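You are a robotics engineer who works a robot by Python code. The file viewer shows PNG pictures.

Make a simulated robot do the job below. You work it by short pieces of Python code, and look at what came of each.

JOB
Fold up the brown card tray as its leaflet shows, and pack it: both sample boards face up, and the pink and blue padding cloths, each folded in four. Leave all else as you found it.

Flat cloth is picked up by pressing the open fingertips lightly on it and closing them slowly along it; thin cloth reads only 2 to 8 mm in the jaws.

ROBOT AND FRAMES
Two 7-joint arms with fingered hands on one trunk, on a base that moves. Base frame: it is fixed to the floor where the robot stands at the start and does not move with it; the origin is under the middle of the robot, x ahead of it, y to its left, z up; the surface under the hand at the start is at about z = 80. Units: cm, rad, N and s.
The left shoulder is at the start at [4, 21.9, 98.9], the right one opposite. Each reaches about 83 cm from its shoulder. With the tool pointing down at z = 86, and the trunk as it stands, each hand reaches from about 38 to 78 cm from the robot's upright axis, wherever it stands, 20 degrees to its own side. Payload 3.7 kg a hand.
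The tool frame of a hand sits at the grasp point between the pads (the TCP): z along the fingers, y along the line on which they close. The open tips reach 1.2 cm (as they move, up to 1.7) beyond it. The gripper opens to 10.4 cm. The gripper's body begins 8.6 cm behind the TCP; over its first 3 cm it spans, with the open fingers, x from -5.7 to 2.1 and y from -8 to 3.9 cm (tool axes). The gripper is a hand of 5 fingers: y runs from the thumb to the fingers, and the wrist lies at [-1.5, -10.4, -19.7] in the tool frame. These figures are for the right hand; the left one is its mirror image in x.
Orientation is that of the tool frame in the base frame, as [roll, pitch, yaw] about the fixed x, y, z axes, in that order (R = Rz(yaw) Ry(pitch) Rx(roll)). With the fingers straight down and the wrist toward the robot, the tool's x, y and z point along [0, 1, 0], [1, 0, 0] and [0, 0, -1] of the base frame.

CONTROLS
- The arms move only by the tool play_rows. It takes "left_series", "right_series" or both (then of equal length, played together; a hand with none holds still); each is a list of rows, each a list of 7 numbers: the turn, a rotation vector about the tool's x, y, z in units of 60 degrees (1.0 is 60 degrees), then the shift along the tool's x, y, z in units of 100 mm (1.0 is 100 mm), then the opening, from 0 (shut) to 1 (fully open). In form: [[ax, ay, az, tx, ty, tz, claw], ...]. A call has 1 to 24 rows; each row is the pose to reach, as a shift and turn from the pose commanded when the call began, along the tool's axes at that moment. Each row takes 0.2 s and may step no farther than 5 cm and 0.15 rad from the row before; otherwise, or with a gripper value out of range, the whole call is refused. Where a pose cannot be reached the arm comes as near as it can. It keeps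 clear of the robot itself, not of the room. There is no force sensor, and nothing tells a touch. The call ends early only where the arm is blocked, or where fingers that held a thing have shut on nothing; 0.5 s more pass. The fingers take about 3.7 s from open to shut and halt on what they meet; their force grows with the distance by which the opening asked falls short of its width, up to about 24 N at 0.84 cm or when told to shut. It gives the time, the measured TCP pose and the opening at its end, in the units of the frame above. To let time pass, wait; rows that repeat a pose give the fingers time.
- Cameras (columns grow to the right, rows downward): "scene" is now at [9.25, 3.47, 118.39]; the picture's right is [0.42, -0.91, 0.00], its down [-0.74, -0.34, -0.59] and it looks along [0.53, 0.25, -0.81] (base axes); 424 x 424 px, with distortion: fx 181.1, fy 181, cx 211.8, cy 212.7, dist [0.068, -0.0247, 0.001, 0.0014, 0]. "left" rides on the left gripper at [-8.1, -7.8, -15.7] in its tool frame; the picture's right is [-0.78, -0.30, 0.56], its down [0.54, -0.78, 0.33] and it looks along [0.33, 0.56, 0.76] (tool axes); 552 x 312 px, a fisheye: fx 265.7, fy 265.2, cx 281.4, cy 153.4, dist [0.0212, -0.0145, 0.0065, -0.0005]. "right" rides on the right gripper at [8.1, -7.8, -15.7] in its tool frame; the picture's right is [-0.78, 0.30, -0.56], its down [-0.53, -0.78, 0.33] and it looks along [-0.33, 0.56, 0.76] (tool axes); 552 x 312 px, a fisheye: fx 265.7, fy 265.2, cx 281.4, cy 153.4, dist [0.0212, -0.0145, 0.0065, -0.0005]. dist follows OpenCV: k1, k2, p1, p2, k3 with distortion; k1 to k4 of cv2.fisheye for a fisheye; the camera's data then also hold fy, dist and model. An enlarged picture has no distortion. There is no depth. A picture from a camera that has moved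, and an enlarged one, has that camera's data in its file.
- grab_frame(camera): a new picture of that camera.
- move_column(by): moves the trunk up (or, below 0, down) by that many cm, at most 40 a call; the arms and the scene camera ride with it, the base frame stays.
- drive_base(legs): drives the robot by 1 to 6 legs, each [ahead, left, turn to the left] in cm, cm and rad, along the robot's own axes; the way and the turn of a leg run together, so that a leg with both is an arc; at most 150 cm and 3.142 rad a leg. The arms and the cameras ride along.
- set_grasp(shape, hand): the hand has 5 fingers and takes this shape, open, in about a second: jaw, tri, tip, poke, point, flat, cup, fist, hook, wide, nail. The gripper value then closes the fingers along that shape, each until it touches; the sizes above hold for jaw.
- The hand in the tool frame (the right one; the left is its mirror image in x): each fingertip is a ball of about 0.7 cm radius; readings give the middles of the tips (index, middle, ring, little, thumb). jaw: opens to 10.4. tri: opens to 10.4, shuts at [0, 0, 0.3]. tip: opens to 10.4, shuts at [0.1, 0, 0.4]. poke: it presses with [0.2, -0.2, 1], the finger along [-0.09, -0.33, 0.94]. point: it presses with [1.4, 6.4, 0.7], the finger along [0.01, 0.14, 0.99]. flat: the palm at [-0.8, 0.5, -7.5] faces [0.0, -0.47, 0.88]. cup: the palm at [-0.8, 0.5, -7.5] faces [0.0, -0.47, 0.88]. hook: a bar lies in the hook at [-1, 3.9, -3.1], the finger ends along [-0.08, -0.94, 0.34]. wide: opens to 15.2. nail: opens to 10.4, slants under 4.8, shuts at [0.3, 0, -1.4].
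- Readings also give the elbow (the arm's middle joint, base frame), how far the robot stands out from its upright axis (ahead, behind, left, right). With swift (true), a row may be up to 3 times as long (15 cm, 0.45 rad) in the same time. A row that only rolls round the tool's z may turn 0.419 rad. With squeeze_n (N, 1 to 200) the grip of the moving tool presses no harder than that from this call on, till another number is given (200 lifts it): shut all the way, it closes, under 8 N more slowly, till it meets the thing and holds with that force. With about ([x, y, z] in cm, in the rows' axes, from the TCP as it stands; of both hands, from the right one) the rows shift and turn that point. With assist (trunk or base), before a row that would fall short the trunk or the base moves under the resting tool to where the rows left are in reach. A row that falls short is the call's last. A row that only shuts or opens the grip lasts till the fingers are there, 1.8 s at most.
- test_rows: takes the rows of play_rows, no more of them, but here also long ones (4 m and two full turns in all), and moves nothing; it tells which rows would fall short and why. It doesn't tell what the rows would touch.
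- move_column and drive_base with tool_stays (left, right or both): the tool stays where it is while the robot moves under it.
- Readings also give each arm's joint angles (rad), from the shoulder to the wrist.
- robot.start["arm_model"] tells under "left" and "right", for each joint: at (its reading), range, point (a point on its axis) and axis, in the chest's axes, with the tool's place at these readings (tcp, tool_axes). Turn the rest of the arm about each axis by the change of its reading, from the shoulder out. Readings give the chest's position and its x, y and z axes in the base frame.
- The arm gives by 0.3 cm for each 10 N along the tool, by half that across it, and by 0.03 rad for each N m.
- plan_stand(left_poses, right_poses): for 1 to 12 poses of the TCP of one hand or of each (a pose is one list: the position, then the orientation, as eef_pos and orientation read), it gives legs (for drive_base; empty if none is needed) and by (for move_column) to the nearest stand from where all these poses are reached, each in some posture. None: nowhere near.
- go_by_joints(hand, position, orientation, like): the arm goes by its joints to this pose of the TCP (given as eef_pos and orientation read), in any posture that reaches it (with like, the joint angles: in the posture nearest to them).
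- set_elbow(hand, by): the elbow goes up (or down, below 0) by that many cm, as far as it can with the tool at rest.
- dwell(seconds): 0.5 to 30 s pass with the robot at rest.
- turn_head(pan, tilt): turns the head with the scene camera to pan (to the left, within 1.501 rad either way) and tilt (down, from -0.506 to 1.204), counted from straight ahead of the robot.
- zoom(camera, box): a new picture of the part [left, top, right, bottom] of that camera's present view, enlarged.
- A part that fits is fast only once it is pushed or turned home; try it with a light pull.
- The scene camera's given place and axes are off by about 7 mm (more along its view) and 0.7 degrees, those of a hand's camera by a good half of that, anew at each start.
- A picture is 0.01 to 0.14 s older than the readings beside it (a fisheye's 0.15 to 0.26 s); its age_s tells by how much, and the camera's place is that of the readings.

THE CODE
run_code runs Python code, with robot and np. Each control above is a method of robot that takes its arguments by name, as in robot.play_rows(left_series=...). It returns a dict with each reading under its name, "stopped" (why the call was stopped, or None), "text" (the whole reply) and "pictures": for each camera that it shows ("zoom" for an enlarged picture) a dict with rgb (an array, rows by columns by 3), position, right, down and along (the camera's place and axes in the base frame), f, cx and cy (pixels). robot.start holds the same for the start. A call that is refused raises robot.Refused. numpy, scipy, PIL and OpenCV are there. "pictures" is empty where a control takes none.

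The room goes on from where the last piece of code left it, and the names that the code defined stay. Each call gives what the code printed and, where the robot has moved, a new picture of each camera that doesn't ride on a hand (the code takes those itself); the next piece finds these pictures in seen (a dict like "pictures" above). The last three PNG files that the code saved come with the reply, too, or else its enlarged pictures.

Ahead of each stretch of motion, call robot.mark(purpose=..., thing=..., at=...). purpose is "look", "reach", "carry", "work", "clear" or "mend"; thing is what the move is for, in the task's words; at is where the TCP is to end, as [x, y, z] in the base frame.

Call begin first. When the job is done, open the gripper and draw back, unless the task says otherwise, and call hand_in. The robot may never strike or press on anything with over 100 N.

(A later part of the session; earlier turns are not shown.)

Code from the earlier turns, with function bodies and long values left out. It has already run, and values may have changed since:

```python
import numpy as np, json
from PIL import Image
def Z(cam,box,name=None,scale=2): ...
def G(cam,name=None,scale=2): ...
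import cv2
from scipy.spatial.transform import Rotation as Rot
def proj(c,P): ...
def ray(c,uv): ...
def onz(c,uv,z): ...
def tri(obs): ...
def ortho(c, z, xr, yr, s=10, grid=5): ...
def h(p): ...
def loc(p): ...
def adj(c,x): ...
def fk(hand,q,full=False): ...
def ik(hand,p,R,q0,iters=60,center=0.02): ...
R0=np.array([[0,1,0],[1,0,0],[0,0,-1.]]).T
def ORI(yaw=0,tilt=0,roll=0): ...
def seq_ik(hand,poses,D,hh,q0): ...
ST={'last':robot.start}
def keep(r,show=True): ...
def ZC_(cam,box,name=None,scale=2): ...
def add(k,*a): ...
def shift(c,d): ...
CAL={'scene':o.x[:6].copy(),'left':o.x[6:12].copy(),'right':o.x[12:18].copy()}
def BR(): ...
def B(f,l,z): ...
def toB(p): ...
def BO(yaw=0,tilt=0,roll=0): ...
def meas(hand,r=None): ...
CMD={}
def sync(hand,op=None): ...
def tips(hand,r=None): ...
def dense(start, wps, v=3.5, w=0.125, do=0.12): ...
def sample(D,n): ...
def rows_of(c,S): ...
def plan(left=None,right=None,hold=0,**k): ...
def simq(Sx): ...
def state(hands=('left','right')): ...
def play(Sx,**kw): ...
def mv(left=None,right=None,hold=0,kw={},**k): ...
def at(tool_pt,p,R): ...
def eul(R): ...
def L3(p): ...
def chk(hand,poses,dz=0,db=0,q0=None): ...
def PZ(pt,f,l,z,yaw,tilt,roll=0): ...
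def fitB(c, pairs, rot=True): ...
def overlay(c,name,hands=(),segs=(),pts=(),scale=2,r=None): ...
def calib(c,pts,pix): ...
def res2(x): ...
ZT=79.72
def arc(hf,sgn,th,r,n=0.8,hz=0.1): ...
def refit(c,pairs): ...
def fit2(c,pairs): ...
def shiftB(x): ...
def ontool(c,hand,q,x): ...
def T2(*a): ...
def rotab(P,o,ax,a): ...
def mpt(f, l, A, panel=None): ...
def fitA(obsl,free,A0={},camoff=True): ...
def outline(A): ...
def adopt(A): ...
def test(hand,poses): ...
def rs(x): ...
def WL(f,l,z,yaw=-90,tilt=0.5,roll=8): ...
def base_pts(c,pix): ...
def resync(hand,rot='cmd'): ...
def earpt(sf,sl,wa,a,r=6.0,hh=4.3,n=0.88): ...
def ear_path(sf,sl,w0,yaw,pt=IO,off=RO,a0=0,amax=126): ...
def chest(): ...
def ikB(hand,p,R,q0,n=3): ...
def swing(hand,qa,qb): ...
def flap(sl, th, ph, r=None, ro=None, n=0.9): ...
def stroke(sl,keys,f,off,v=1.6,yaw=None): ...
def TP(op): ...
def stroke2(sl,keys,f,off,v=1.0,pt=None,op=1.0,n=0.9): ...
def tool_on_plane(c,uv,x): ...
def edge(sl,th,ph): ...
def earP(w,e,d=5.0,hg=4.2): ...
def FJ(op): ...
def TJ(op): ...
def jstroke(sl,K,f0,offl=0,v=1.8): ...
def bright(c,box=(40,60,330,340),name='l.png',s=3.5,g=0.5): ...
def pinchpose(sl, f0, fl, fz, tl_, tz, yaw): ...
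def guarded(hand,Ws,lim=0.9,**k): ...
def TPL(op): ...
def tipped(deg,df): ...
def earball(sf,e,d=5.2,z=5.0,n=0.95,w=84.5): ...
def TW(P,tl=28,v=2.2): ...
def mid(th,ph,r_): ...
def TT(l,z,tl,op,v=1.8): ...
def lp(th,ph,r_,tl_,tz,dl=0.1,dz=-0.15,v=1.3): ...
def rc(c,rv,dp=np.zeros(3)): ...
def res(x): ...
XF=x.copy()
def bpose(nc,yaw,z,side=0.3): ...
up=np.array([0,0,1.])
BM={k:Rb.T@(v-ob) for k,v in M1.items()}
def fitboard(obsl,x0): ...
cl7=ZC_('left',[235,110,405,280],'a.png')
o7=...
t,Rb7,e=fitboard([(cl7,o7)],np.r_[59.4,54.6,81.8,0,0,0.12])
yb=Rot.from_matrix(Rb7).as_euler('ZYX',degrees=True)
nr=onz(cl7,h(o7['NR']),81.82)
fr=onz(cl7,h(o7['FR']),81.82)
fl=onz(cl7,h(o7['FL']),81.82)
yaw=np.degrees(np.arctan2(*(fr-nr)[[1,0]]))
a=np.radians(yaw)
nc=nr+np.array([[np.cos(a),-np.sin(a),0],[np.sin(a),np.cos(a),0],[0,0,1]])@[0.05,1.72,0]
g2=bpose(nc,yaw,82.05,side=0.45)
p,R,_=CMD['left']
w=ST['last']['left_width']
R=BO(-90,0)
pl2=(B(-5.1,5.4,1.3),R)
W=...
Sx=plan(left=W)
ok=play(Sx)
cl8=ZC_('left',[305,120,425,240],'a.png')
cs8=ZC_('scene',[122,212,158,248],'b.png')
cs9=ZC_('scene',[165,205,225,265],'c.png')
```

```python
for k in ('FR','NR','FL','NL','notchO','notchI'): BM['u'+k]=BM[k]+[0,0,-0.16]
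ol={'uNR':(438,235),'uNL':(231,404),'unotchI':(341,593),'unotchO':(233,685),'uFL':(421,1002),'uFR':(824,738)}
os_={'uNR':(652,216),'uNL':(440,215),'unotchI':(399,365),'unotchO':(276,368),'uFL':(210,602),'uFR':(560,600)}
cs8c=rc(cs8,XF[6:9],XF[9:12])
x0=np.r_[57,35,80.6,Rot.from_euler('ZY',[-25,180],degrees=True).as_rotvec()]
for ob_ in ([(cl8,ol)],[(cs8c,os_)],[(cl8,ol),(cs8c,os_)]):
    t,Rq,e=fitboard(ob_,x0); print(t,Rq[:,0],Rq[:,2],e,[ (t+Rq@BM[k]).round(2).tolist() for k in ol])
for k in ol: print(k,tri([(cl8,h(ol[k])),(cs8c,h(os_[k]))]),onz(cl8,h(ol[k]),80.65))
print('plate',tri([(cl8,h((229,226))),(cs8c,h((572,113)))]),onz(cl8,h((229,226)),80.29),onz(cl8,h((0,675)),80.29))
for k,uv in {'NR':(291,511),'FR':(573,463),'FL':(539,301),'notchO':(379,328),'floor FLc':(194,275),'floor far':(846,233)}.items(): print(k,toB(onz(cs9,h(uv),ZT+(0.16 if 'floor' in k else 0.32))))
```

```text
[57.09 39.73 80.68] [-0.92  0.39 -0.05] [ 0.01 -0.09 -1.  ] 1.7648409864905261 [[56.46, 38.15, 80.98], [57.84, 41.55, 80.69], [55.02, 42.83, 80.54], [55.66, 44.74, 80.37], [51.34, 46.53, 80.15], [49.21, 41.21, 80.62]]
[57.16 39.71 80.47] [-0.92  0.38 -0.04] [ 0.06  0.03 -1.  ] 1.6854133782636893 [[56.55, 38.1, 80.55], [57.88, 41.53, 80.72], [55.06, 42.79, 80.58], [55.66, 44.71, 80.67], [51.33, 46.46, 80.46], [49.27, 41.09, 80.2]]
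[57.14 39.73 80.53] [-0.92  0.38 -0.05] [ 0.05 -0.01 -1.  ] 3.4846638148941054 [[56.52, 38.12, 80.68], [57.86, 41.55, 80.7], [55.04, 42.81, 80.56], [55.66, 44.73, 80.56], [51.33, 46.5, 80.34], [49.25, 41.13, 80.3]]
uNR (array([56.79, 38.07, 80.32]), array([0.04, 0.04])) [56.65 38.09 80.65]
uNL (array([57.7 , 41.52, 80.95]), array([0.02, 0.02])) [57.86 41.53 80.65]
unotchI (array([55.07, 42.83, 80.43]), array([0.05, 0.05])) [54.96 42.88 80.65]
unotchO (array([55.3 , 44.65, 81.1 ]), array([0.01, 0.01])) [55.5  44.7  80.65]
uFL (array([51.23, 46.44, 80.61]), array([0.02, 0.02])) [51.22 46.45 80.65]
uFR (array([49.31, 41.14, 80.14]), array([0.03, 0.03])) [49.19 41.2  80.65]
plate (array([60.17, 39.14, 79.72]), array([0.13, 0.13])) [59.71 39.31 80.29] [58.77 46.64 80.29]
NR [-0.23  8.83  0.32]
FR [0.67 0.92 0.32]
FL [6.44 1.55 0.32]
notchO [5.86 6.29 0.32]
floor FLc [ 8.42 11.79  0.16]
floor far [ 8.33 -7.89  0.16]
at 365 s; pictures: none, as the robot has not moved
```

```python
t2,R2,e=fitboard([(cl8,ol),(cs8c,os_)],x0)
u=R2[:,0].copy(); u[2]=0; u/=np.linalg.norm(u); v=np.array([u[1],-u[0],0])
print(u,v,R2[:,1])
yawp=np.degrees(np.arctan2(-v[1],-v[0])); print(yawp)
pk=(np.r_[(t2+1.4*u+0.13*v)[:2],ZT+1.15],ORI(yawp,0))
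r=ST['last']; bx,by,bh=r['robot x, y, heading']
def HO(P,psi,phi,th=0):
    # left pose at handover: psi heading of fingers, phi roll (90 = palm facing right), th pitch
    RL=Rot.from_euler('ZYX',[psi,-th,-phi],degrees=True).as_matrix()@R0
    RR=RL@np.diag([-1,1,-1]); PR=P+RL@np.array([-5.0,-1.0,0.0])
    return (P,RL),(PR,RR)
plc=(B(-6.7,5.3,1.3),BO(90,0))
for db,dz in ((0,0),(0,-10),(-6,0),(-8,0),(-5,-6)):
    print(db,dz,'pick',chk('left',[(pk[0]+4*up,pk[1]),pk],dz,db),'place',chk('right',[(plc[0]+9*up,plc[1]),plc],dz,db))
```

```text
[-0.92  0.38  0.  ] [0.38 0.92 0.  ] [0.38 0.92 0.01]
-112.4657463966448
0 0 pick (['0.51', '0.39'], array([ 1.09,  0.45, -0.9 ,  0.45,  1.64, -1.45, -1.75])) place (['0.71', '0.66'], array([ 0.96,  0.29, -1.3 ,  1.42,  1.4 , -1.03, -0.73]))
0 -10 pick (['0.42', '0.46'], array([ 1.21,  0.63, -1.04,  0.78,  1.79, -1.51, -1.49])) place (['0.72', '0.71'], array([ 1.17,  0.34, -1.31,  1.57,  1.51, -1.12, -0.56]))
-6 0 pick (['0.61', '0.63'], array([ 0.89,  0.74, -0.94,  1.04,  1.74, -1.35, -1.49])) place (['0.67', '0.74'], array([ 0.92,  0.37, -1.36,  1.67,  1.27, -1.  , -0.52]))
-8 0 pick (['0.65', '0.66'], array([ 0.84,  0.8 , -0.94,  1.16,  1.75, -1.31, -1.45])) place (['0.60', '0.74'], array([ 0.9 ,  0.39, -1.38,  1.74,  1.22, -0.99, -0.45]))
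-5 -6 pick (['0.54', '0.58'], array([ 1.02,  0.78, -1.  ,  1.1 ,  1.8 , -1.4 , -1.4 ])) place (['0.67', '0.75'], array([ 1.06,  0.39, -1.36,  1.73,  1.37, -1.05, -0.44]))
at 365 s; pictures: none, as the robot has not moved
```

```python
import time
t0=time.time()
for P_ in ((40,32,95),(36,22,96),(45,40,90)):
  for psi in (-24,-45):
    for phi in (75,90,115):
        for th in (0,20):
            a,b=HO(np.array(P_,float),psi,phi,th)
            mid=(pk[0]+np.array([-5,0,10.]),ORI(-80,0))
            l_,ql=chk('left',[mid,a]); r_,qr=chk('right',[(b[0]-10*b[1][:,2],b[1]),b,(plc[0]+9*up,plc[1])])
            print(P_,psi,phi,th,l_,ql.round(1),r_)
    if time.time()-t0>40: break
```

```text
(40, 32, 95) -24 75 0 ['0.91', '0.64'] [ 0.1  0.9 -0.4  1.8  1.9 -0.5  0.3] ['0.57', '0.44', '0.67']
(40, 32, 95) -24 75 20 ['0.91', '0.71'] [ 0.   0.5 -0.1  1.8  2.  -0.7 -0.2] ['0.37', '0.25', '0.67']
(40, 32, 95) -24 90 0 ['0.91', '0.77'] [ 0.   0.5 -0.1  1.7  2.  -0.8  0.1] ['0.54', '0.53', '0.70']
(40, 32, 95) -24 90 20 ['0.91', '0.66'] [ 0.1  0.3  0.1  1.6  2.1 -1.  -0.3] ['0.63', '0.49', '0.68']
(40, 32, 95) -24 115 0 ['0.91', '0.50'] [ 0.   0.1  0.2  1.5  2.1 -1.1  0. ] ['0.37', '0.56', '0.72']
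(40, 32, 95) -24 115 20 ['0.91', '0.44'] [ 0.2  0.1  0.2  1.2  2.2 -1.4 -0.4] ['0.28', '0.52', '0.12']
(40, 32, 95) -45 75 0 ['0.91', '0.81'] [ 0.4  0.7 -0.3  1.5  2.  -1.1  0.1] ['0.35', '0.42', '0.68']
(40, 32, 95) -45 75 20 ['0.91', '0.77'] [ 0.3  0.5 -0.1  1.4  2.1 -1.2 -0.3] ['0.22', '0.07', '0.69']
(40, 32, 95) -45 90 0 ['0.91', '0.73'] [ 0.3  0.5 -0.2  1.4  2.1 -1.2  0.1] ['0.32', '0.43', '0.73']
(40, 32, 95) -45 90 20 ['0.91', '0.56'] [ 0.3  0.4 -0.   1.2  2.1 -1.4 -0.3] ['0.42', '0.54', '0.73']
(40, 32, 95) -45 115 0 ['0.91', '0.53'] [ 0.3  0.2  0.   1.2  2.2 -1.4  0.1] ['0.20', '0.36', '0.73']
(40, 32, 95) -45 115 20 ['0.91', '0.26'] [ 0.5  0.2  0.1  0.8  2.2 -1.7 -0.3] ['0.20', '0.35', '0.10']
(36, 22, 96) -24 75 0 ['0.91', '0.55'] [ 0.5  0.8 -0.9  1.9  1.1 -0.2  1.1] ['0.68', '0.54', '0.66']
(36, 22, 96) -24 75 20 ['0.91', '0.62'] [ 0.2  0.6 -0.5  1.9  1.8 -0.3 -0. ] ['0.49', '0.37', '0.65']
(36, 22, 96) -24 90 0 ['0.91', '0.68'] [ 0.2  0.5 -0.5  1.8  1.8 -0.4  0.3] ['0.51', '0.52', '0.69']
(36, 22, 96) -24 90 20 ['0.91', '0.60'] [ 0.1  0.2 -0.2  1.7  2.  -0.8 -0.3] ['0.60', '0.58', '0.66']
(36, 22, 96) -24 115 0 ['0.91', '0.41'] [ 0.   0.  -0.1  1.5  2.1 -0.9 -0. ] ['0.30', '0.41', '0.72']
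(36, 22, 96) -24 115 20 ['0.91', '0.32'] [ 0.2 -0.   0.   1.3  2.2 -1.2 -0.5] ['0.20', '0.37', '0.72']
(36, 22, 96) -45 75 0 ['0.91', '0.86'] [ 0.5  0.6 -0.6  1.6  1.9 -0.8  0.2] ['0.43', '0.51', '0.23']
(36, 22, 96) -45 75 20 ['0.91', '0.78'] [ 0.3  0.4 -0.4  1.6  2.  -0.9 -0.2] ['0.35', '0.26', '0.66']
(36, 22, 96) -45 90 0 ['0.91', '0.77'] [ 0.3  0.4 -0.4  1.5  2.  -1.   0.1] ['0.21', '0.38', '0.72']
(36, 22, 96) -45 90 20 ['0.91', '0.60'] [ 0.3  0.2 -0.2  1.3  2.1 -1.2 -0.3] ['0.31', '0.47', '0.70']
(36, 22, 96) -45 115 0 ['0.91', '0.49'] [ 0.3  0.1 -0.1  1.3  2.1 -1.2  0.1] ['0.04', '0.31', '0.72']
(36, 22, 96) -45 115 20 ['0.91', '0.39'] [ 0.4  0.  -0.   0.9  2.2 -1.5 -0.3] ['0.00', '0.32', '0.10']
(45, 40, 90) -24 75 0 ['0.91', '0.82'] [ 0.1  0.7 -0.1  1.5  2.  -0.9 -0. ] ['0.29', '0.11', '0.68']
(45, 40, 90) -24 75 20 ['0.91', '0.80'] [ 0.1  0.5  0.1  1.4  2.  -1.1 -0.4] ['0.18', '0.04', '0.68']
(45, 40, 90) -24 90 0 ['0.91', '0.78'] [ 0.1  0.5  0.1  1.3  2.  -1.1 -0.1] ['0.79', '0.49', '0.70']
(45, 40, 90) -24 90 20 ['0.91', '0.63'] [ 0.2  0.3  0.2  1.1  2.1 -1.4 -0.5] ['0.38', '0.15', '0.69']
(45, 40, 90) -24 115 0 ['0.91', '0.56'] [ 0.2  0.2  0.3  1.   2.1 -1.4 -0.1] ['0.57', '0.32', '0.73']
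(45, 40, 90) -24 115 20 ['0.91', '0.23'] [ 0.4  0.2  0.4  0.6  2.2 -1.7 -0.5] ['0.49', '0.27', '0.14']
(45, 40, 90) -45 75 0 ['0.91', '0.60'] [ 0.4  0.7 -0.2  1.1  2.1 -1.4 -0.2] ['0.03', 'X', '0.72']
(45, 40, 90) -45 75 20 ['0.91', '0.48'] [ 0.4  0.5 -0.1  1.   2.1 -1.5 -0.6] ['0.03', 'X', '0.71']
(45, 40, 90) -45 90 0 ['0.91', '0.43'] [ 0.5  0.5 -0.1  0.9  2.1 -1.5 -0.2] ['0.62', '0.31', '0.73']
(45, 40, 90) -45 90 20 ['0.91', '0.23'] [ 0.6  0.4 -0.   0.6  2.1 -1.7 -0.6] ['0.60', '0.29', '0.73']
(45, 40, 90) -45 115 0 ['0.91', '0.18'] [ 0.6  0.4  0.1  0.5  2.1 -1.8 -0.2] ['0.35', '0.16', '0.11']
(45, 40, 90) -45 115 20 ['0.91', 'X'] [ 0.8  0.3 -0.1  0.1  2.4 -2.  -0.6] ['0.29', '0.15', '0.12']
at 365 s; pictures: none, as the robot has not moved
```

```python
sync('left',0.68); resync('left',rot='meas')
pk=(np.r_[(t2+1.45*u+0.13*v)[:2],ZT+1.0],ORI(yawp,0))
W=[(pk[0]+np.array([-0.5,1.0,7.]),ORI(-95,0),0.56),(pk[0]+3.0*up,pk[1],0.56)]
Sx=plan(left=W,do=0.055); simq(Sx)
tx=robot.test_rows(left_series=rows_of(CMD['left'],Sx['left']+[(pk[0],pk[1],0.56)]))['text']; print(tx[:400])
if tx.startswith('every'):
    robot.mark(purpose='mend',thing='sample board 2, fallen face down',at=[float(a) for a in pk[0]])
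    ok=play(Sx); state(('left',))
    cl9=ZC_('left',[235,110,405,280],'a.png'); cs=ZC_('scene',[112,200,168,256],'b.png')
```

```text
left resync [-0.04  0.06 -0.04]
left 12 min margin 0.53 at 11 [ 1.12  0.53 -1.    0.6   1.74 -1.45 -1.65]
every row is in reach
left fingertips at the last pose, as now bent (base frame): [[53.7, 36.7, 80.3], [55.3, 36.1, 80.3], [56.8, 35.3, 80.7], [58.1, 34.7, 82.0], [57.5, 44.4, 80.4]]
left t 368.5 B [ 9.4  26.41  3.96] dev [ 0.04 -0.01 -0.04] rot [-0.08  0.12  0.06] w 5.83 q [ 1.11  0.55 -1.    0.64  1.75 -1.45 -1.63]
   tips tool [[-0.51, 3.63, 0.39], [1.09, 3.72, 0.39], [2.8, 3.71, 0.01], [-0.05, -3.71, 0.41]] B [[8.65, 22.82, 3.58], [10.24, 22.62, 3.57], [9.61, 30.11, 3.54]]
at 368 s; pictures: scene, a.png, b.png
```

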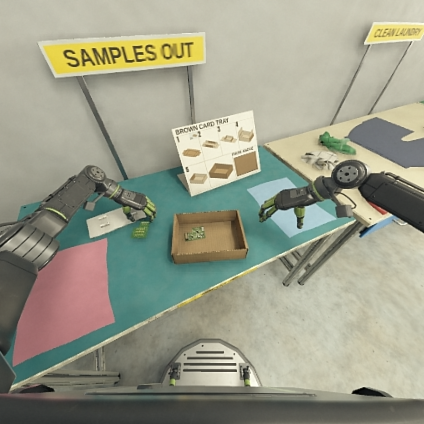

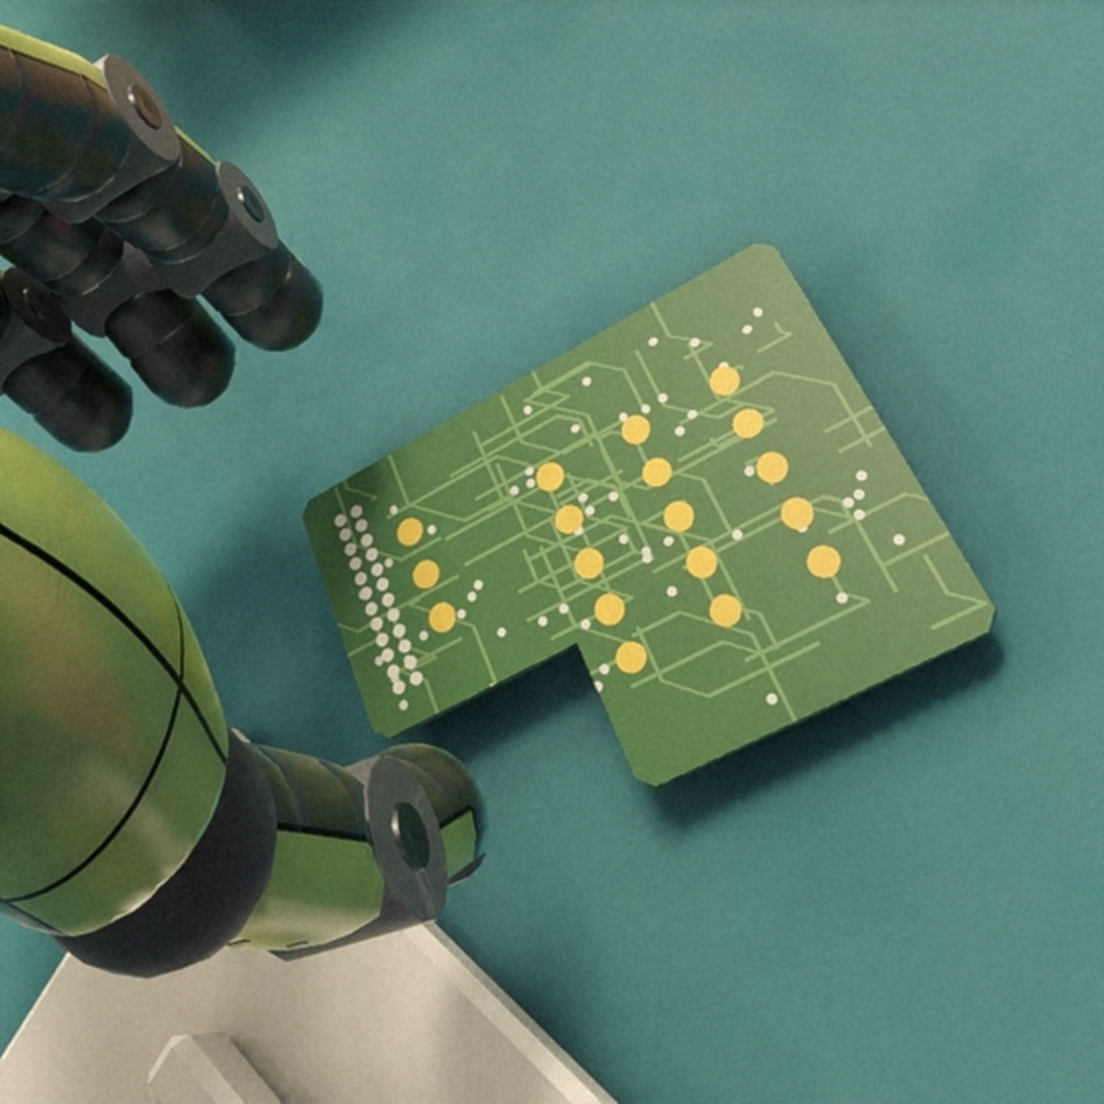

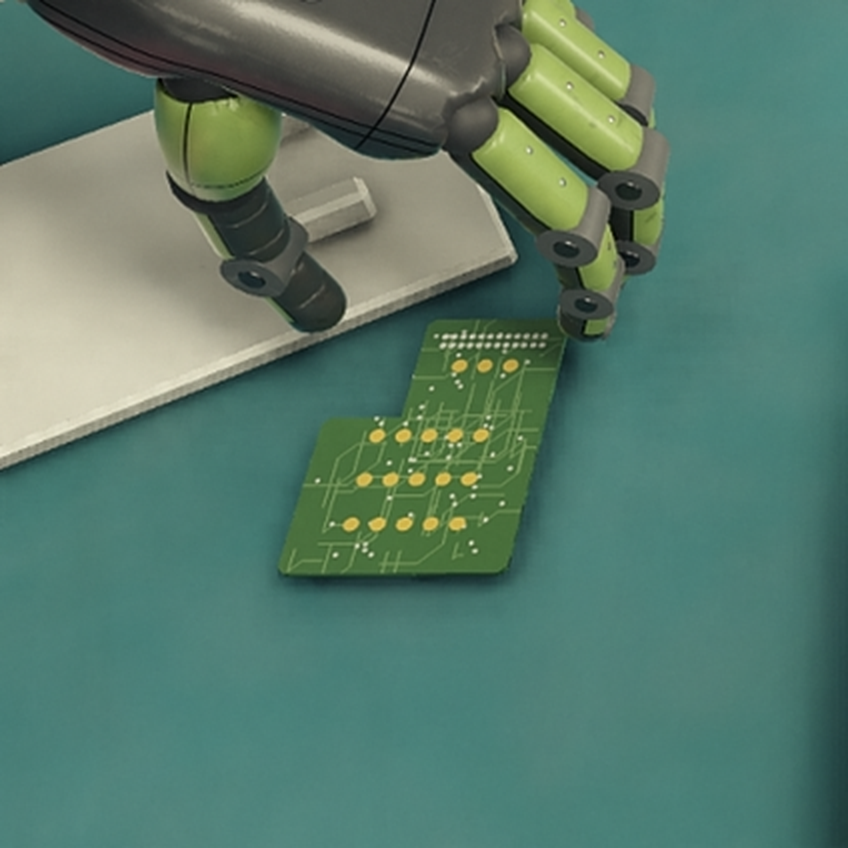

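```python
o9={'uNR':(306,508),'uNL':(379,733),'unotchI':(580,643),'unotchO':(647,781),'uFL':(991,619),'uFR':(766,245)}
t2,R2,e=fitboard([(cl9,o9)],x0); print(t2,R2[:,0],R2[:,2],e)
t2,R2,e=fitboard([(cl9,o9),(cl8,ol)],x0); print(t2,R2[:,0],R2[:,2],e)
def onplane(c,uv,p0,n):
    d=ray(c,uv); return c['position']+d*((p0-c['position'])@n)/(d@n)
tq,Rq,e=fitboard([(cl9,o9)],x0)
for k,uv in {'p1':(410,531),'p2':(441,617),'p3':(549,476),'p4':(631,657),'p5':(635,429),'p6':(726,610),'p7':(724,380),'p8':(824,562)}.items():
    BM[k]=Rq.T@(onplane(cl9,h(uv),tq+Rq@[0,0,-0.16],Rq[:,2])-tq); print(k,BM[k])
a_=onz(cl9,h(o9['uNR']),80.75); b_=onz(cl9,h(o9['uNL']),80.75); c_=onz(cl9,h(o9['uFR']),80.35); print(a_,b_,c_)
u=c_-a_; u[2]=0; u/=np.linalg.norm(u); v=np.array([u[1],-u[0],0]); yawp=np.degrees(np.arctan2(-v[1],-v[0]))
pk=(np.r_[((a_+b_)/2+1.7*u)[:2],ZT+1.0],ORI(yawp,0)); print(pk[0],yawp,CMD['left'][0])
assert np.linalg.norm((pk[0]-CMD['left'][0])[:2])<0.8
ok=mv(left=[(pk[0]+1.2*up,pk[1],0.56,1.5),(pk[0],pk[1],0.56,0.6)],hold=1)
cl=ZC_('left',[215,90,385,260],'a.png')
```

```text
[57.14 39.57 80.38] [-0.92  0.39 -0.04] [ 0.05  0.01 -1.  ] 2.8720122505114887
[57.12 39.69 80.59] [-0.92  0.39 -0.05] [ 0.05 -0.02 -1.  ] 6.700159241284155
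p1 [ 1.44 -0.53 -0.16]
p2 [ 1.43  0.87 -0.16]
p3 [ 3.71 -0.24 -0.16]
p4 [ 3.75  2.57 -0.16]
p5 [ 5.11 -0.24 -0.16]
p6 [ 5.15  2.56 -0.16]
p7 [ 6.5  -0.25 -0.16]
p8 [ 6.53  2.56 -0.16]
[56.45 38.14 80.75] [57.9  41.43 80.75] [49.24 41.17 80.35]
[55.61 40.44 80.72] -112.84864942968304 [55.85 40.4  83.72]
left t 369.5 B [ 9.22 26.34  1.15] dev [ 0.1  -0.03  0.15] rot [ 0.04  0.11 -0.01] w 5.89 q [ 1.09  0.49 -0.99  0.52  1.73 -1.43 -1.72]
   tips tool [[-0.51, 3.63, 0.39], [1.1, 3.64, 0.42], [2.8, 3.71, 0.01], [-0.13, -3.73, 0.36]] B [[8.43, 22.76, 0.76], [10.03, 22.63, 0.73], [9.37, 30.07, 0.79]]
at 370 s; pictures: scene, a.png
```

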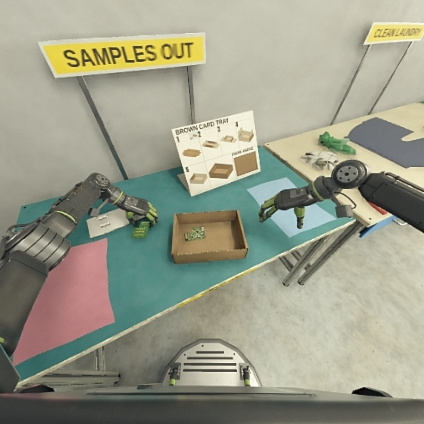

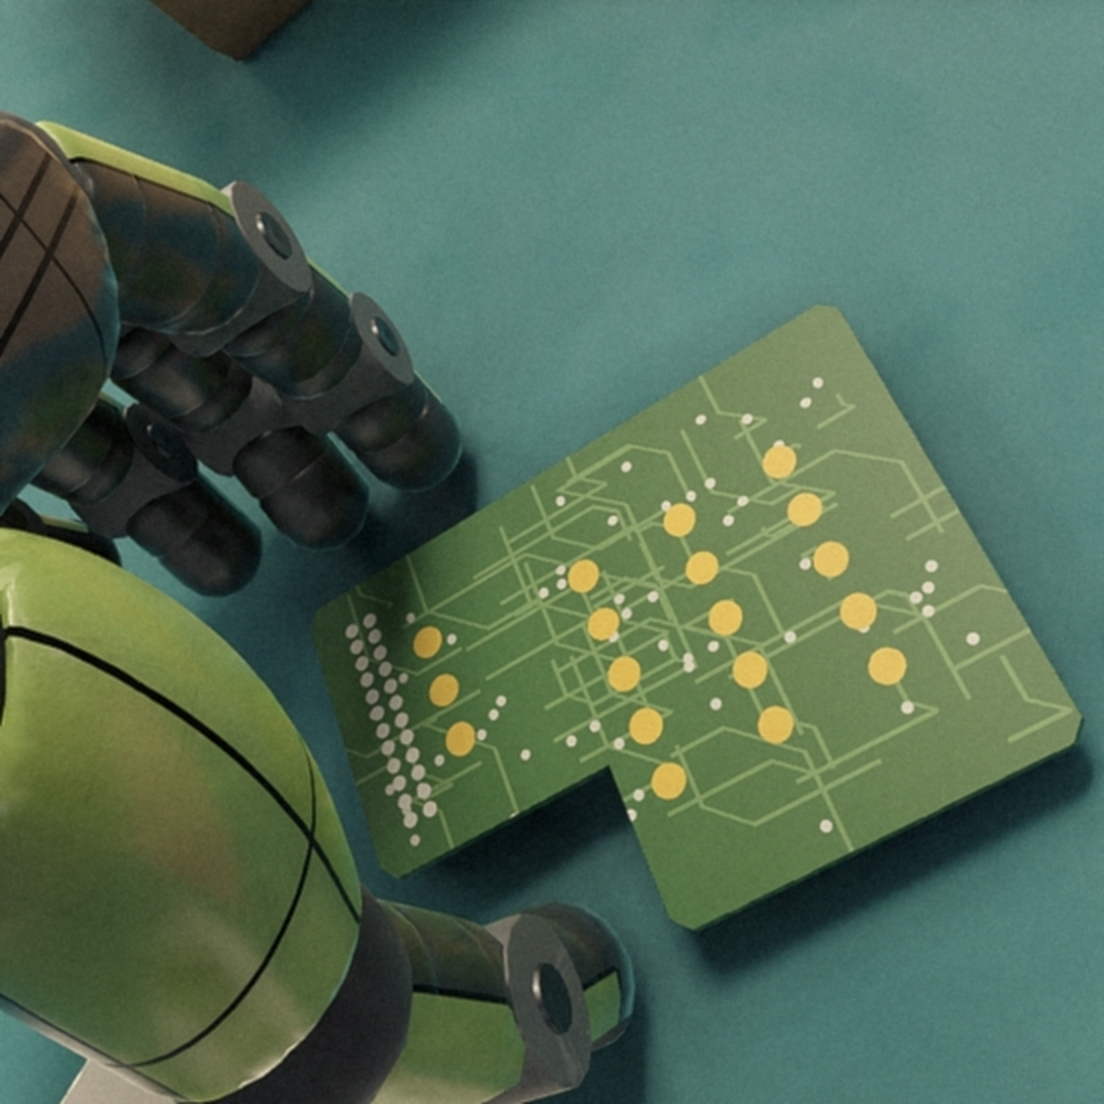

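```python
p,R,_=CMD['left']
ok=play({'left':[(p,R,0.42),(p,R,0.2),(p,R,0.2)]},squeeze_n=10); state(('left',))
w=ST['last']['left_width']
cl=ZC_('left',[215,90,385,260],'a.png')
if ok and 2.6<w<4.4:
    mv(left=[(p+1.6*up,R,0.2,0.8)])
    cl10=ZC_('left',[215,90,385,260],'b.png'); cs10=ZC_('scene',[120,206,162,248],'c.png')
```

```text
left t 371.4 B [ 9.27 26.35  1.13] dev [ 0.15 -0.03  0.13] rot [ 0.04  0.11 -0.01] w 3.51 q [ 1.09  0.49 -0.99  0.52  1.73 -1.43 -1.72]
   tips tool [[-0.63, 2.3, 0.37], [1.1, 2.31, 0.35], [2.85, 1.82, 0.04], [0.05, -2.53, 0.21]] B [[8.46, 24.11, 0.76], [10.18, 23.96, 0.78], [9.51, 28.87, 0.92]]
left t 372.3 B [ 9.09 26.33  2.57] dev [-0.02 -0.04 -0.03] rot [ 0.05  0.23 -0.01] w 3.48 q [ 1.09  0.53 -0.99  0.61  1.73 -1.44 -1.66]
   tips tool [[-0.5, 2.31, 0.45], [1.1, 2.31, 0.35], [2.75, 1.7, 0.03], [0.05, -2.53, 0.21]] B [[8.41, 24.07, 2.12], [10.01, 23.95, 2.21], [9.33, 28.85, 2.36]]
at 372 s; pictures: scene, a.png, b.png, c.png
```

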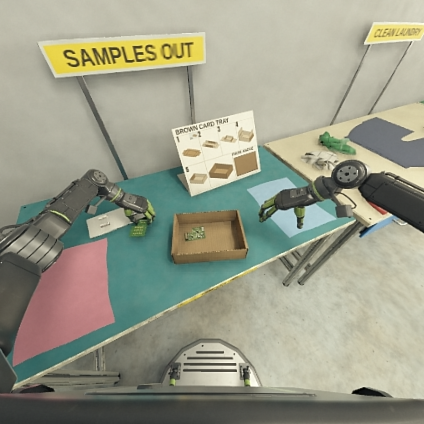

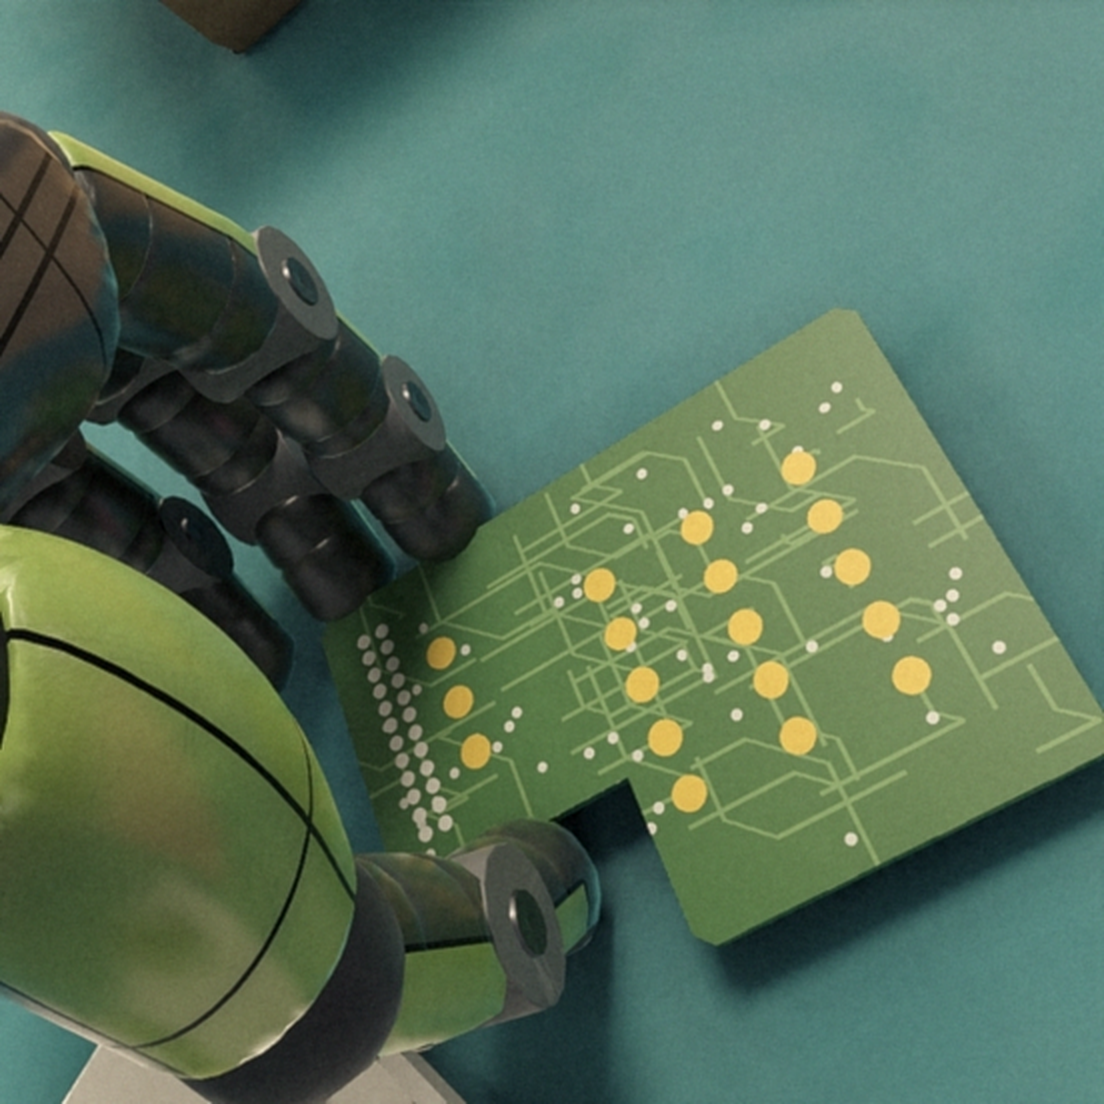

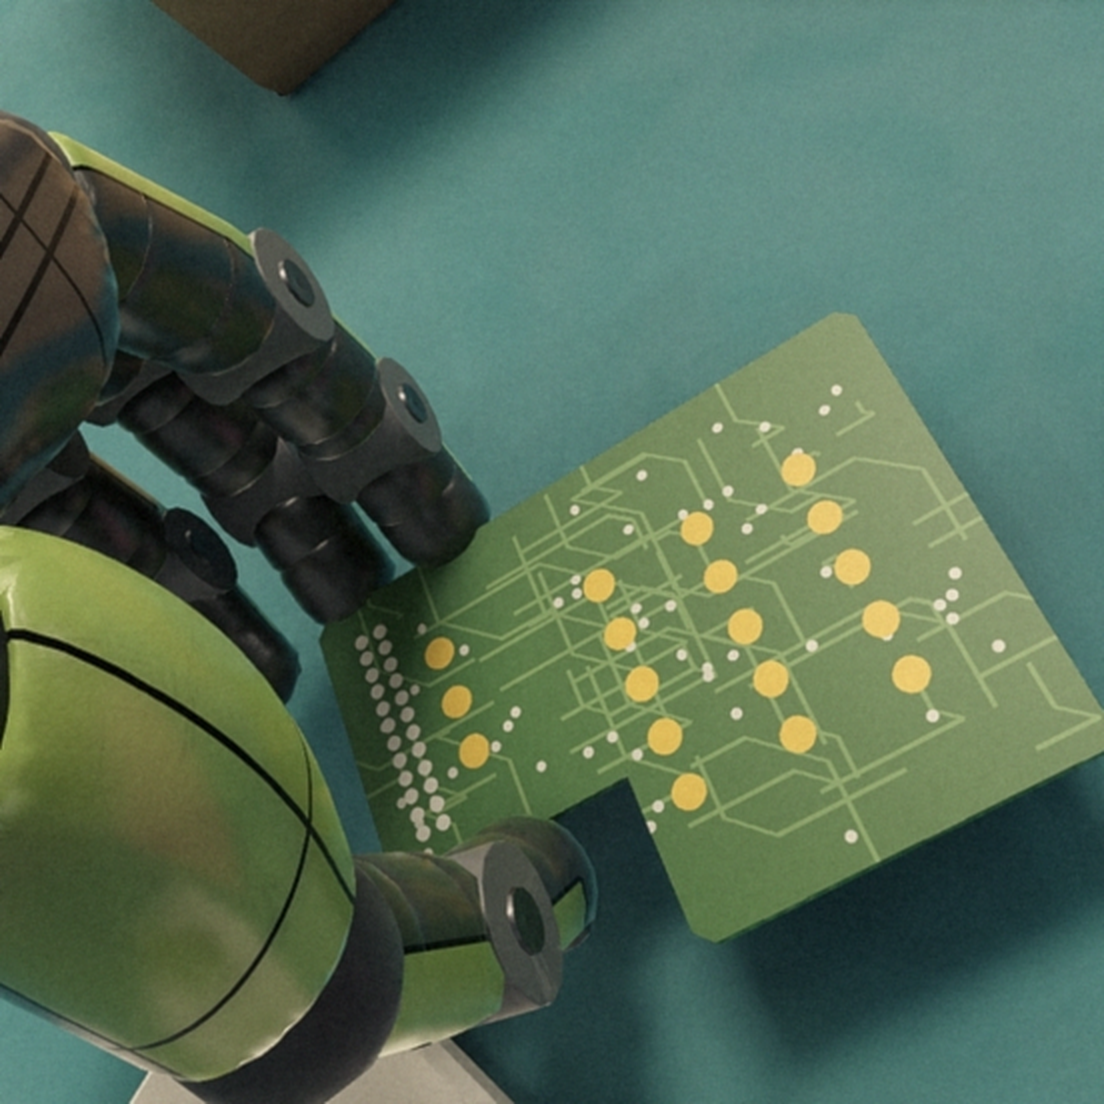

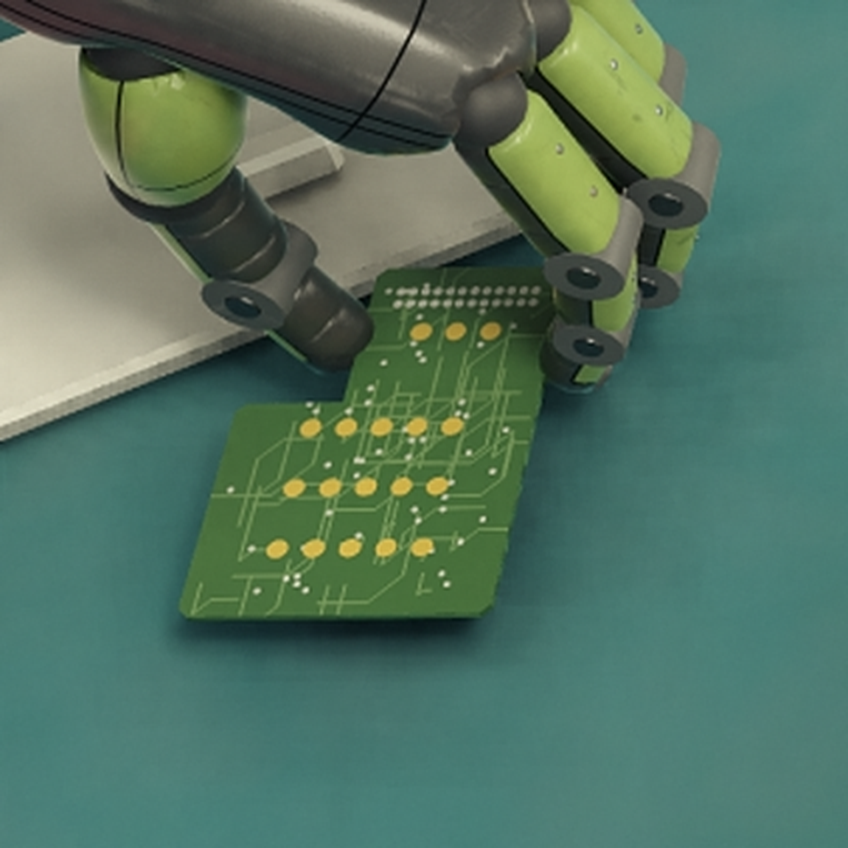

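```python
o10={'p1':(439,653),'p2':(474,750),'p3':(599,585),'p4':(688,792),'p5':(696,528),'p6':(798,733),'p7':(798,469),'p8':(912,674),'uFR':(845,314),'unotchI':(628,778),'unotchO':(706,937)}
t,Rq,e=fitboard([(cl10,o10)],np.r_[t2+[0,0,1.5],Rot.from_matrix(R2).as_rotvec()]); pm,Rm=meas('left')
TL=(Rm.T@(t-pm),Rm.T@Rq); print(TL,e)
for k in ('uNR','uNL','uFR','uFL'): print(k,TL[0]+TL[1]@BM[k])
# right hand relative to the board
Rbp=BR()@np.diag([-1,-1,1.]); Rpl=BO(90,0,6)
if (BR().T@(-Rpl[:,2]))[0]<0: Rpl=BO(90,0,-6)
print('lean',BR().T@(-Rpl[:,2]))
RELR=(np.array([6.72,1.16,-0.2]),Rbp.T@Rpl)
PL=np.array([43.5,38.5,90.3]); RL=Rot.from_euler('ZYX',[-24,0,-90],degrees=True).as_matrix()@R0
def rightpose(tb,Rb_): return tb+Rb_@RELR[0],Rb_@RELR[1]
PR,RR=rightpose(PL+RL@TL[0],RL@TL[1]); print(PR,RR)
pre=(PR-10*RR[:,2],RR)
WRh=[(np.array([32,14,96.]),Rot.from_rotvec(0.55*Rot.from_matrix(RR@CMD['right'][1].T).as_rotvec()).as_matrix()@CMD['right'][1],0.9),(pre[0],RR,0.84)]
Sx=plan(right=WRh+[(PR,RR,0.84)],do=0.055); simq(Sx)
p,R,_=CMD['left']
def slerp(Ra,Rb_,s): return Ra@Rot.from_rotvec(s*Rot.from_matrix(Ra.T@Rb_).as_rotvec()).as_matrix()
WLh=[(np.array([52.5,40.5,85.0]),slerp(R,RL,0.25),0.2),(np.array([47,39.5,88.8]),slerp(R,RL,0.65),0.2),(PL,RL,0.2)]
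Sl=plan(left=WLh); simq(Sl)
Sx=plan(right=WRh,do=0.055)
tx=robot.test_rows(right_series=rows_of(CMD['right'],Sx['right'][:23]+[(PR,RR,0.84)]))['text']; print(tx[:200])
tx=robot.test_rows(left_series=rows_of(CMD['left'],Sl['left'][:24]))['text']; print(tx[:200])
```

```text
(array([1.56, 0.04, 0.45]), array([[-1.  , -0.01,  0.06],
       [ 0.01, -1.  , -0.03],
       [ 0.06, -0.03,  1.  ]])) 1.5302281501529933
uNR [1.62 1.76 0.34]
uNL [ 1.52 -1.92  0.23]
uFR [-6.25  1.8   0.82]
uFL [-6.42 -3.96  0.65]
lean [ 0.1  -0.    0.99]
[42.26 38.37 95.46] [[-0.07  0.9   0.43]
 [-0.15 -0.44  0.89]
 [ 0.99 -0.01  0.16]]
right 20 min margin 0.28 at 19 [ 0.23 -0.09 -0.73  1.45  1.78 -0.14 -0.01]
left 17 min margin 0.39 at 4 [ 0.06  0.47  0.08  1.42  2.06 -1.07 -0.05]
every row is in reach
right fingertips at the last pose, as now bent (base frame): [[47.5, 36.1, 96.0], [47.7, 36.4, 94.3], [47.7, 36.2, 92.7], [46.7, 34.9, 90.7], [36.9, 41.1, 95.5]]
every row is in reach
left fingertips at the last pose, as now bent (base frame): [[45.4, 37.2, 90.8], [45.4, 37.2, 89.2], [45.1, 37.8, 87.5], [45.8, 38.8, 86.0], [41.0, 39.3, 90.3]]
at 372 s; pictures: scene
```

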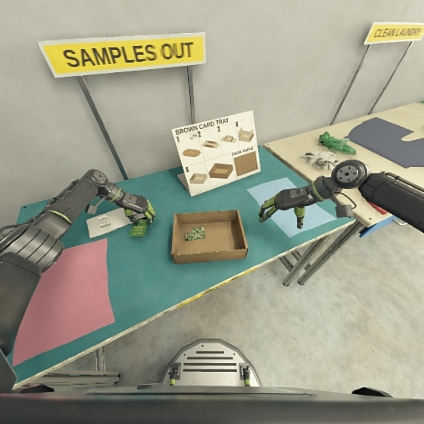

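```python
def hpts(hand):
    s=1 if hand=='right' else -1
    P=[[s*x,y,z] for x in (-5.8,2.4) for y,z in ((-5,-12.9),(3.9,-9),(-7,-12.9),(6,-3))]+[[s*x,y,1.1] for x in (-3.5,1.4) for y in (-5.5,5.5)]
    for d in np.eye(3):
        for sg in (-1,1): P.append(np.array([s*-1.5,-10.4,-19.7])+sg*4.8*d)
    P.append([s*10,-8,-15.7]); return np.array(P,float)
def clear(hand,S_):
    m=99
    for p,R,_ in S_:
        for q in p+hpts(hand)@R.T:
            f,l,z=toB(q); d=z
            if abs(f)<12 and abs(l)<16: d=z-7.1
            m=min(m,d)
    return round(float(m),1)
def mkHO(PL,psi,phi):
    PL=np.array(PL,float); RL=Rot.from_euler('ZYX',[psi,0,-phi],degrees=True).as_matrix()@R0
    PR,RR=rightpose(PL+RL@TL[0],RL@TL[1]); p,R,_=CMD['left']
    WRh=[((CMD['right'][0]+PR-9*RR[:,2])/2+[0,0,1],slerp(CMD['right'][1],RR,0.55),0.9),(PR-9*RR[:,2],RR,0.84)]
    WLh=[(p+(PL-p)*[0.2,0.05,0.3],slerp(R,RL,0.25),0.2),(p+(PL-p)*[0.65,0.45,0.8],slerp(R,RL,0.65),0.2),(PL,RL,0.2)]
    return PL,RL,PR,RR,WRh,WLh
for a in (((42,35,93),-24,100),((42,35,93),-15,100),((44,34,94),-15,105),((40,33,94),-15,100)):
    PL,RL,PR,RR,WRh,WLh=mkHO(*a); Sx=plan(right=WRh+[(PR,RR,0.84)],do=0.055); Sl=plan(left=WLh)
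    print(a,clear('right',Sx['right']),clear('left',Sl['left'][3:])); simq(Sx); simq(Sl)
```

```text
((42, 35, 93), -24, 100) 5.3 2.0
right 19 min margin 0.37 at 18 [ 0.25 -0.01 -0.71  1.7   0.57 -0.36  1.18]
left 18 min margin 0.07 at 5 [ 0.05  0.32  0.12  1.48  2.04 -1.07  0.03]
((42, 35, 93), -15, 100) 5.5 1.8
right 18 min margin 0.53 at 17 [ 0.45  0.16 -0.88  1.63  0.98 -0.27  1.06]
left 19 min margin 0.21 at 3 [-0.04  0.25  0.17  1.6   1.98 -0.92  0.03]
((44, 34, 94), -15, 105) 6.4 2.0
right 18 min margin 0.54 at 17 [ 0.58  0.17 -0.92  1.6   0.82 -0.33  1.26]
left 19 min margin -1.00 at 3 [ 0.04  0.19  0.2   1.51  1.99 -0.97  0.04]
((40, 33, 94), -15, 100) 6.1 2.1
right 18 min margin 0.61 at 17 [ 0.43  0.23 -0.86  1.74  0.94 -0.3   1.13]
left 19 min margin 0.34 at 3 [-0.09  0.24  0.11  1.7   1.95 -0.84  0.07]
at 372 s; pictures: none, as the robot has not moved
```

```python
PL,RL,PR,RR,WRh,WLh=mkHO((40,33,94),-15,100)
robot.mark(purpose='mend',thing='sample board 2: right hand comes to take it over',at=[float(a) for a in WRh[-1][0]])
Sx=plan(right=WRh,do=0.055); ok=play(Sx); state()
cl11=ZC_('left',[215,90,385,260],'a.png')
def track(ca,pa,cb,win=22,sr=14):
    A=cv2.cvtColor(ca['rgb'],cv2.COLOR_RGB2GRAY); Bm=cv2.cvtColor(cb['rgb'],cv2.COLOR_RGB2GRAY); out={}
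    p0=np.float32([h(x) for x in pa.values()]).reshape(-1,1,2)
    p1,st,er=cv2.calcOpticalFlowPyrLK(A,Bm,p0,None,winSize=(25,25),maxLevel=2)
    for k,q,s_ in zip(pa,p1[:,0],st[:,0]):
        if s_: out[k]=(float(q[0]*2+0.5),float(q[1]*2+0.5))
    return out
o11=track(cl10,o10,cl11); print({k:(np.array(o11[k])-o10[k]).round(1).tolist() for k in o11})
```

```text
left t 376.1 B [ 9.12 26.44  2.51] dev [ 0.    0.06 -0.09] rot [-0.07  0.24  0.05] w 3.31 q [ 1.11  0.54 -1.06  0.61  1.79 -1.42 -1.67]
   tips tool [[-0.61, 2.2, 0.37], [1.1, 2.31, 0.35], [2.75, 1.7, 0.03], [0.0, -2.57, 0.26]] B [[8.34, 24.29, 2.15], [10.04, 24.05, 2.16], [9.31, 29.0, 2.25]]
right t 376.1 B [-4.22  5.61 19.6 ] dev [-0.05  0.02  0.04] rot [-0.08  0.43  0.33] w 8.53 q [ 0.69  0.64 -1.17  1.83  2.46  0.   -0.02]
   tips tool [[0.63, 5.02, 0.45], [-1.08, 5.07, 0.36], [-2.71, 5.23, 0.01], [0.0, -5.22, 0.25]] B [[0.79, 6.24, 20.18], [0.83, 6.13, 18.47], [-9.44, 5.68, 19.64]]
{'p1': [2.6, 4.8], 'p2': [3.1, 5.5], 'p3': [3.5, 5.5], 'p4': [4.1, 7.2], 'p5': [3.9, 6.1], 'p6': [4.5, 7.7], 'p7': [4.3, 6.3], 'p8': [4.8, 8.2], 'uFR': [4.9, 3.9], 'unotchI': [3.7, 7.0], 'unotchO': [3.9, 8.6]}
at 376 s; pictures: scene, a.png
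```

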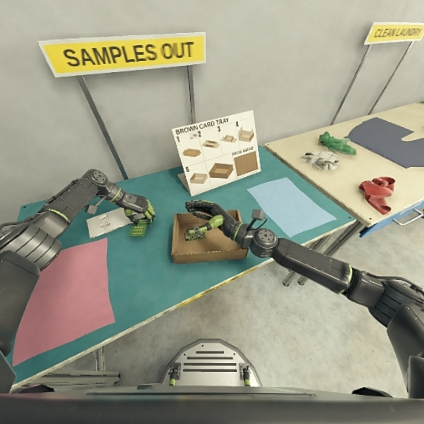

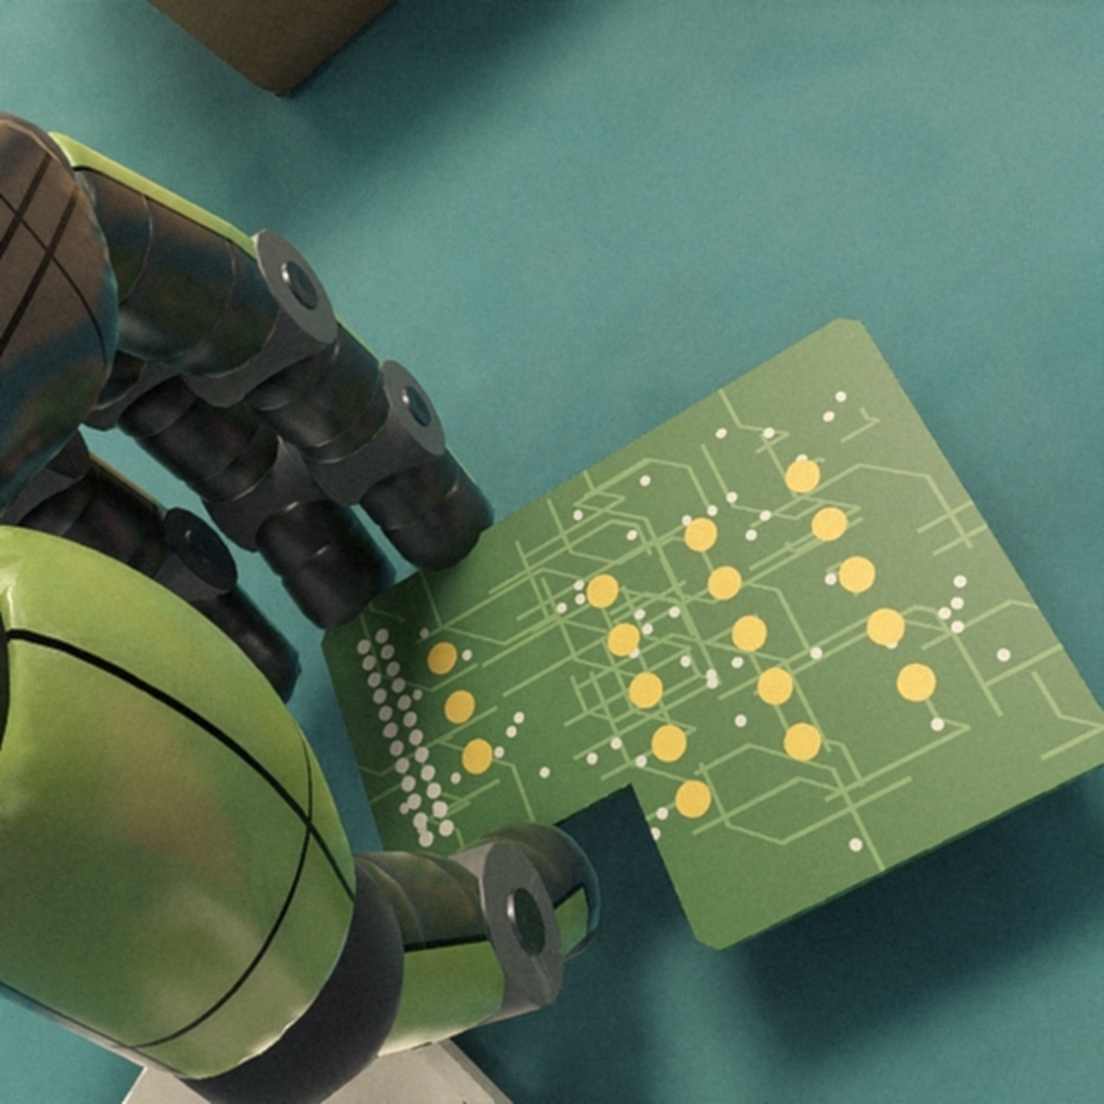

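```python
p,R,_=CMD['left']
WLh=[(p+np.array([-3.5,0.8,3.0]),slerp(R,RL,0.22),0.2),(np.array([44.5,38.5,91.5]),slerp(R,RL,0.65),0.2),(PL,RL,0.2)]
Sl=plan(left=WLh,w=0.115); simq(Sl); print(clear('left',Sl['left'][3:]))
tx=robot.test_rows(left_series=rows_of(CMD['left'],Sl['left'][:24]))['text']; print(tx[:60])
if tx.startswith('every'):
    robot.mark(purpose='mend',thing='sample board 2: turn it toward the right hand',at=[float(a) for a in PL])
    ok=play(Sl); state()
    cl12=ZC_('left',[215,90,385,260],'a.png')
    cr12=adj(G('right'),CAL['right']); Image.fromarray(cr12['rgb']).resize((1104,624),Image.LANCZOS).save('b.png')
    uv=proj(adj(G('scene'),CAL['scene']),(PL+PR)/2)[0]
    cs12=ZC_('scene',[int(uv[0]-35),int(uv[1]-35),int(uv[0]+45),int(uv[1]+45)],'c.png')
```

```text
left 20 min margin 0.40 at 4 [-0.09  0.25  0.11  1.71  1.95 -0.84  0.07]
2.0
every row is in reach
left fingertips at the last pose, as n
left t 380.6 B [-3.35 14.42 14.24] dev [-0.03  0.04 -0.04] rot [ 0.11 -0.1   0.1 ] w 3.39 q [-0.07  0.55 -0.2   1.71  2.45 -0.56 -0.24]
   tips tool [[-0.61, 2.2, 0.37], [1.09, 2.26, 0.22], [2.75, 1.7, 0.03], [-0.05, -2.72, 0.32]] B [[-1.14, 14.3, 14.91], [-1.07, 14.16, 13.21], [-6.05, 13.94, 14.34]]
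right t 380.6 B [-4.26  5.57 19.56] dev [-0.09 -0.03  0.  ] rot [-0.17  0.41  0.33] w 8.53 q [ 0.69  0.64 -1.17  1.82  2.46 -0.01 -0.02]
   tips tool [[0.63, 5.02, 0.45], [-1.08, 5.07, 0.36], [-2.71, 5.23, 0.01], [0.0, -5.22, 0.25]] B [[0.75, 6.2, 20.14], [0.79, 6.09, 18.43], [-9.48, 5.64, 19.6]]
at 381 s; pictures: scene, a.png, b.png, c.png
```

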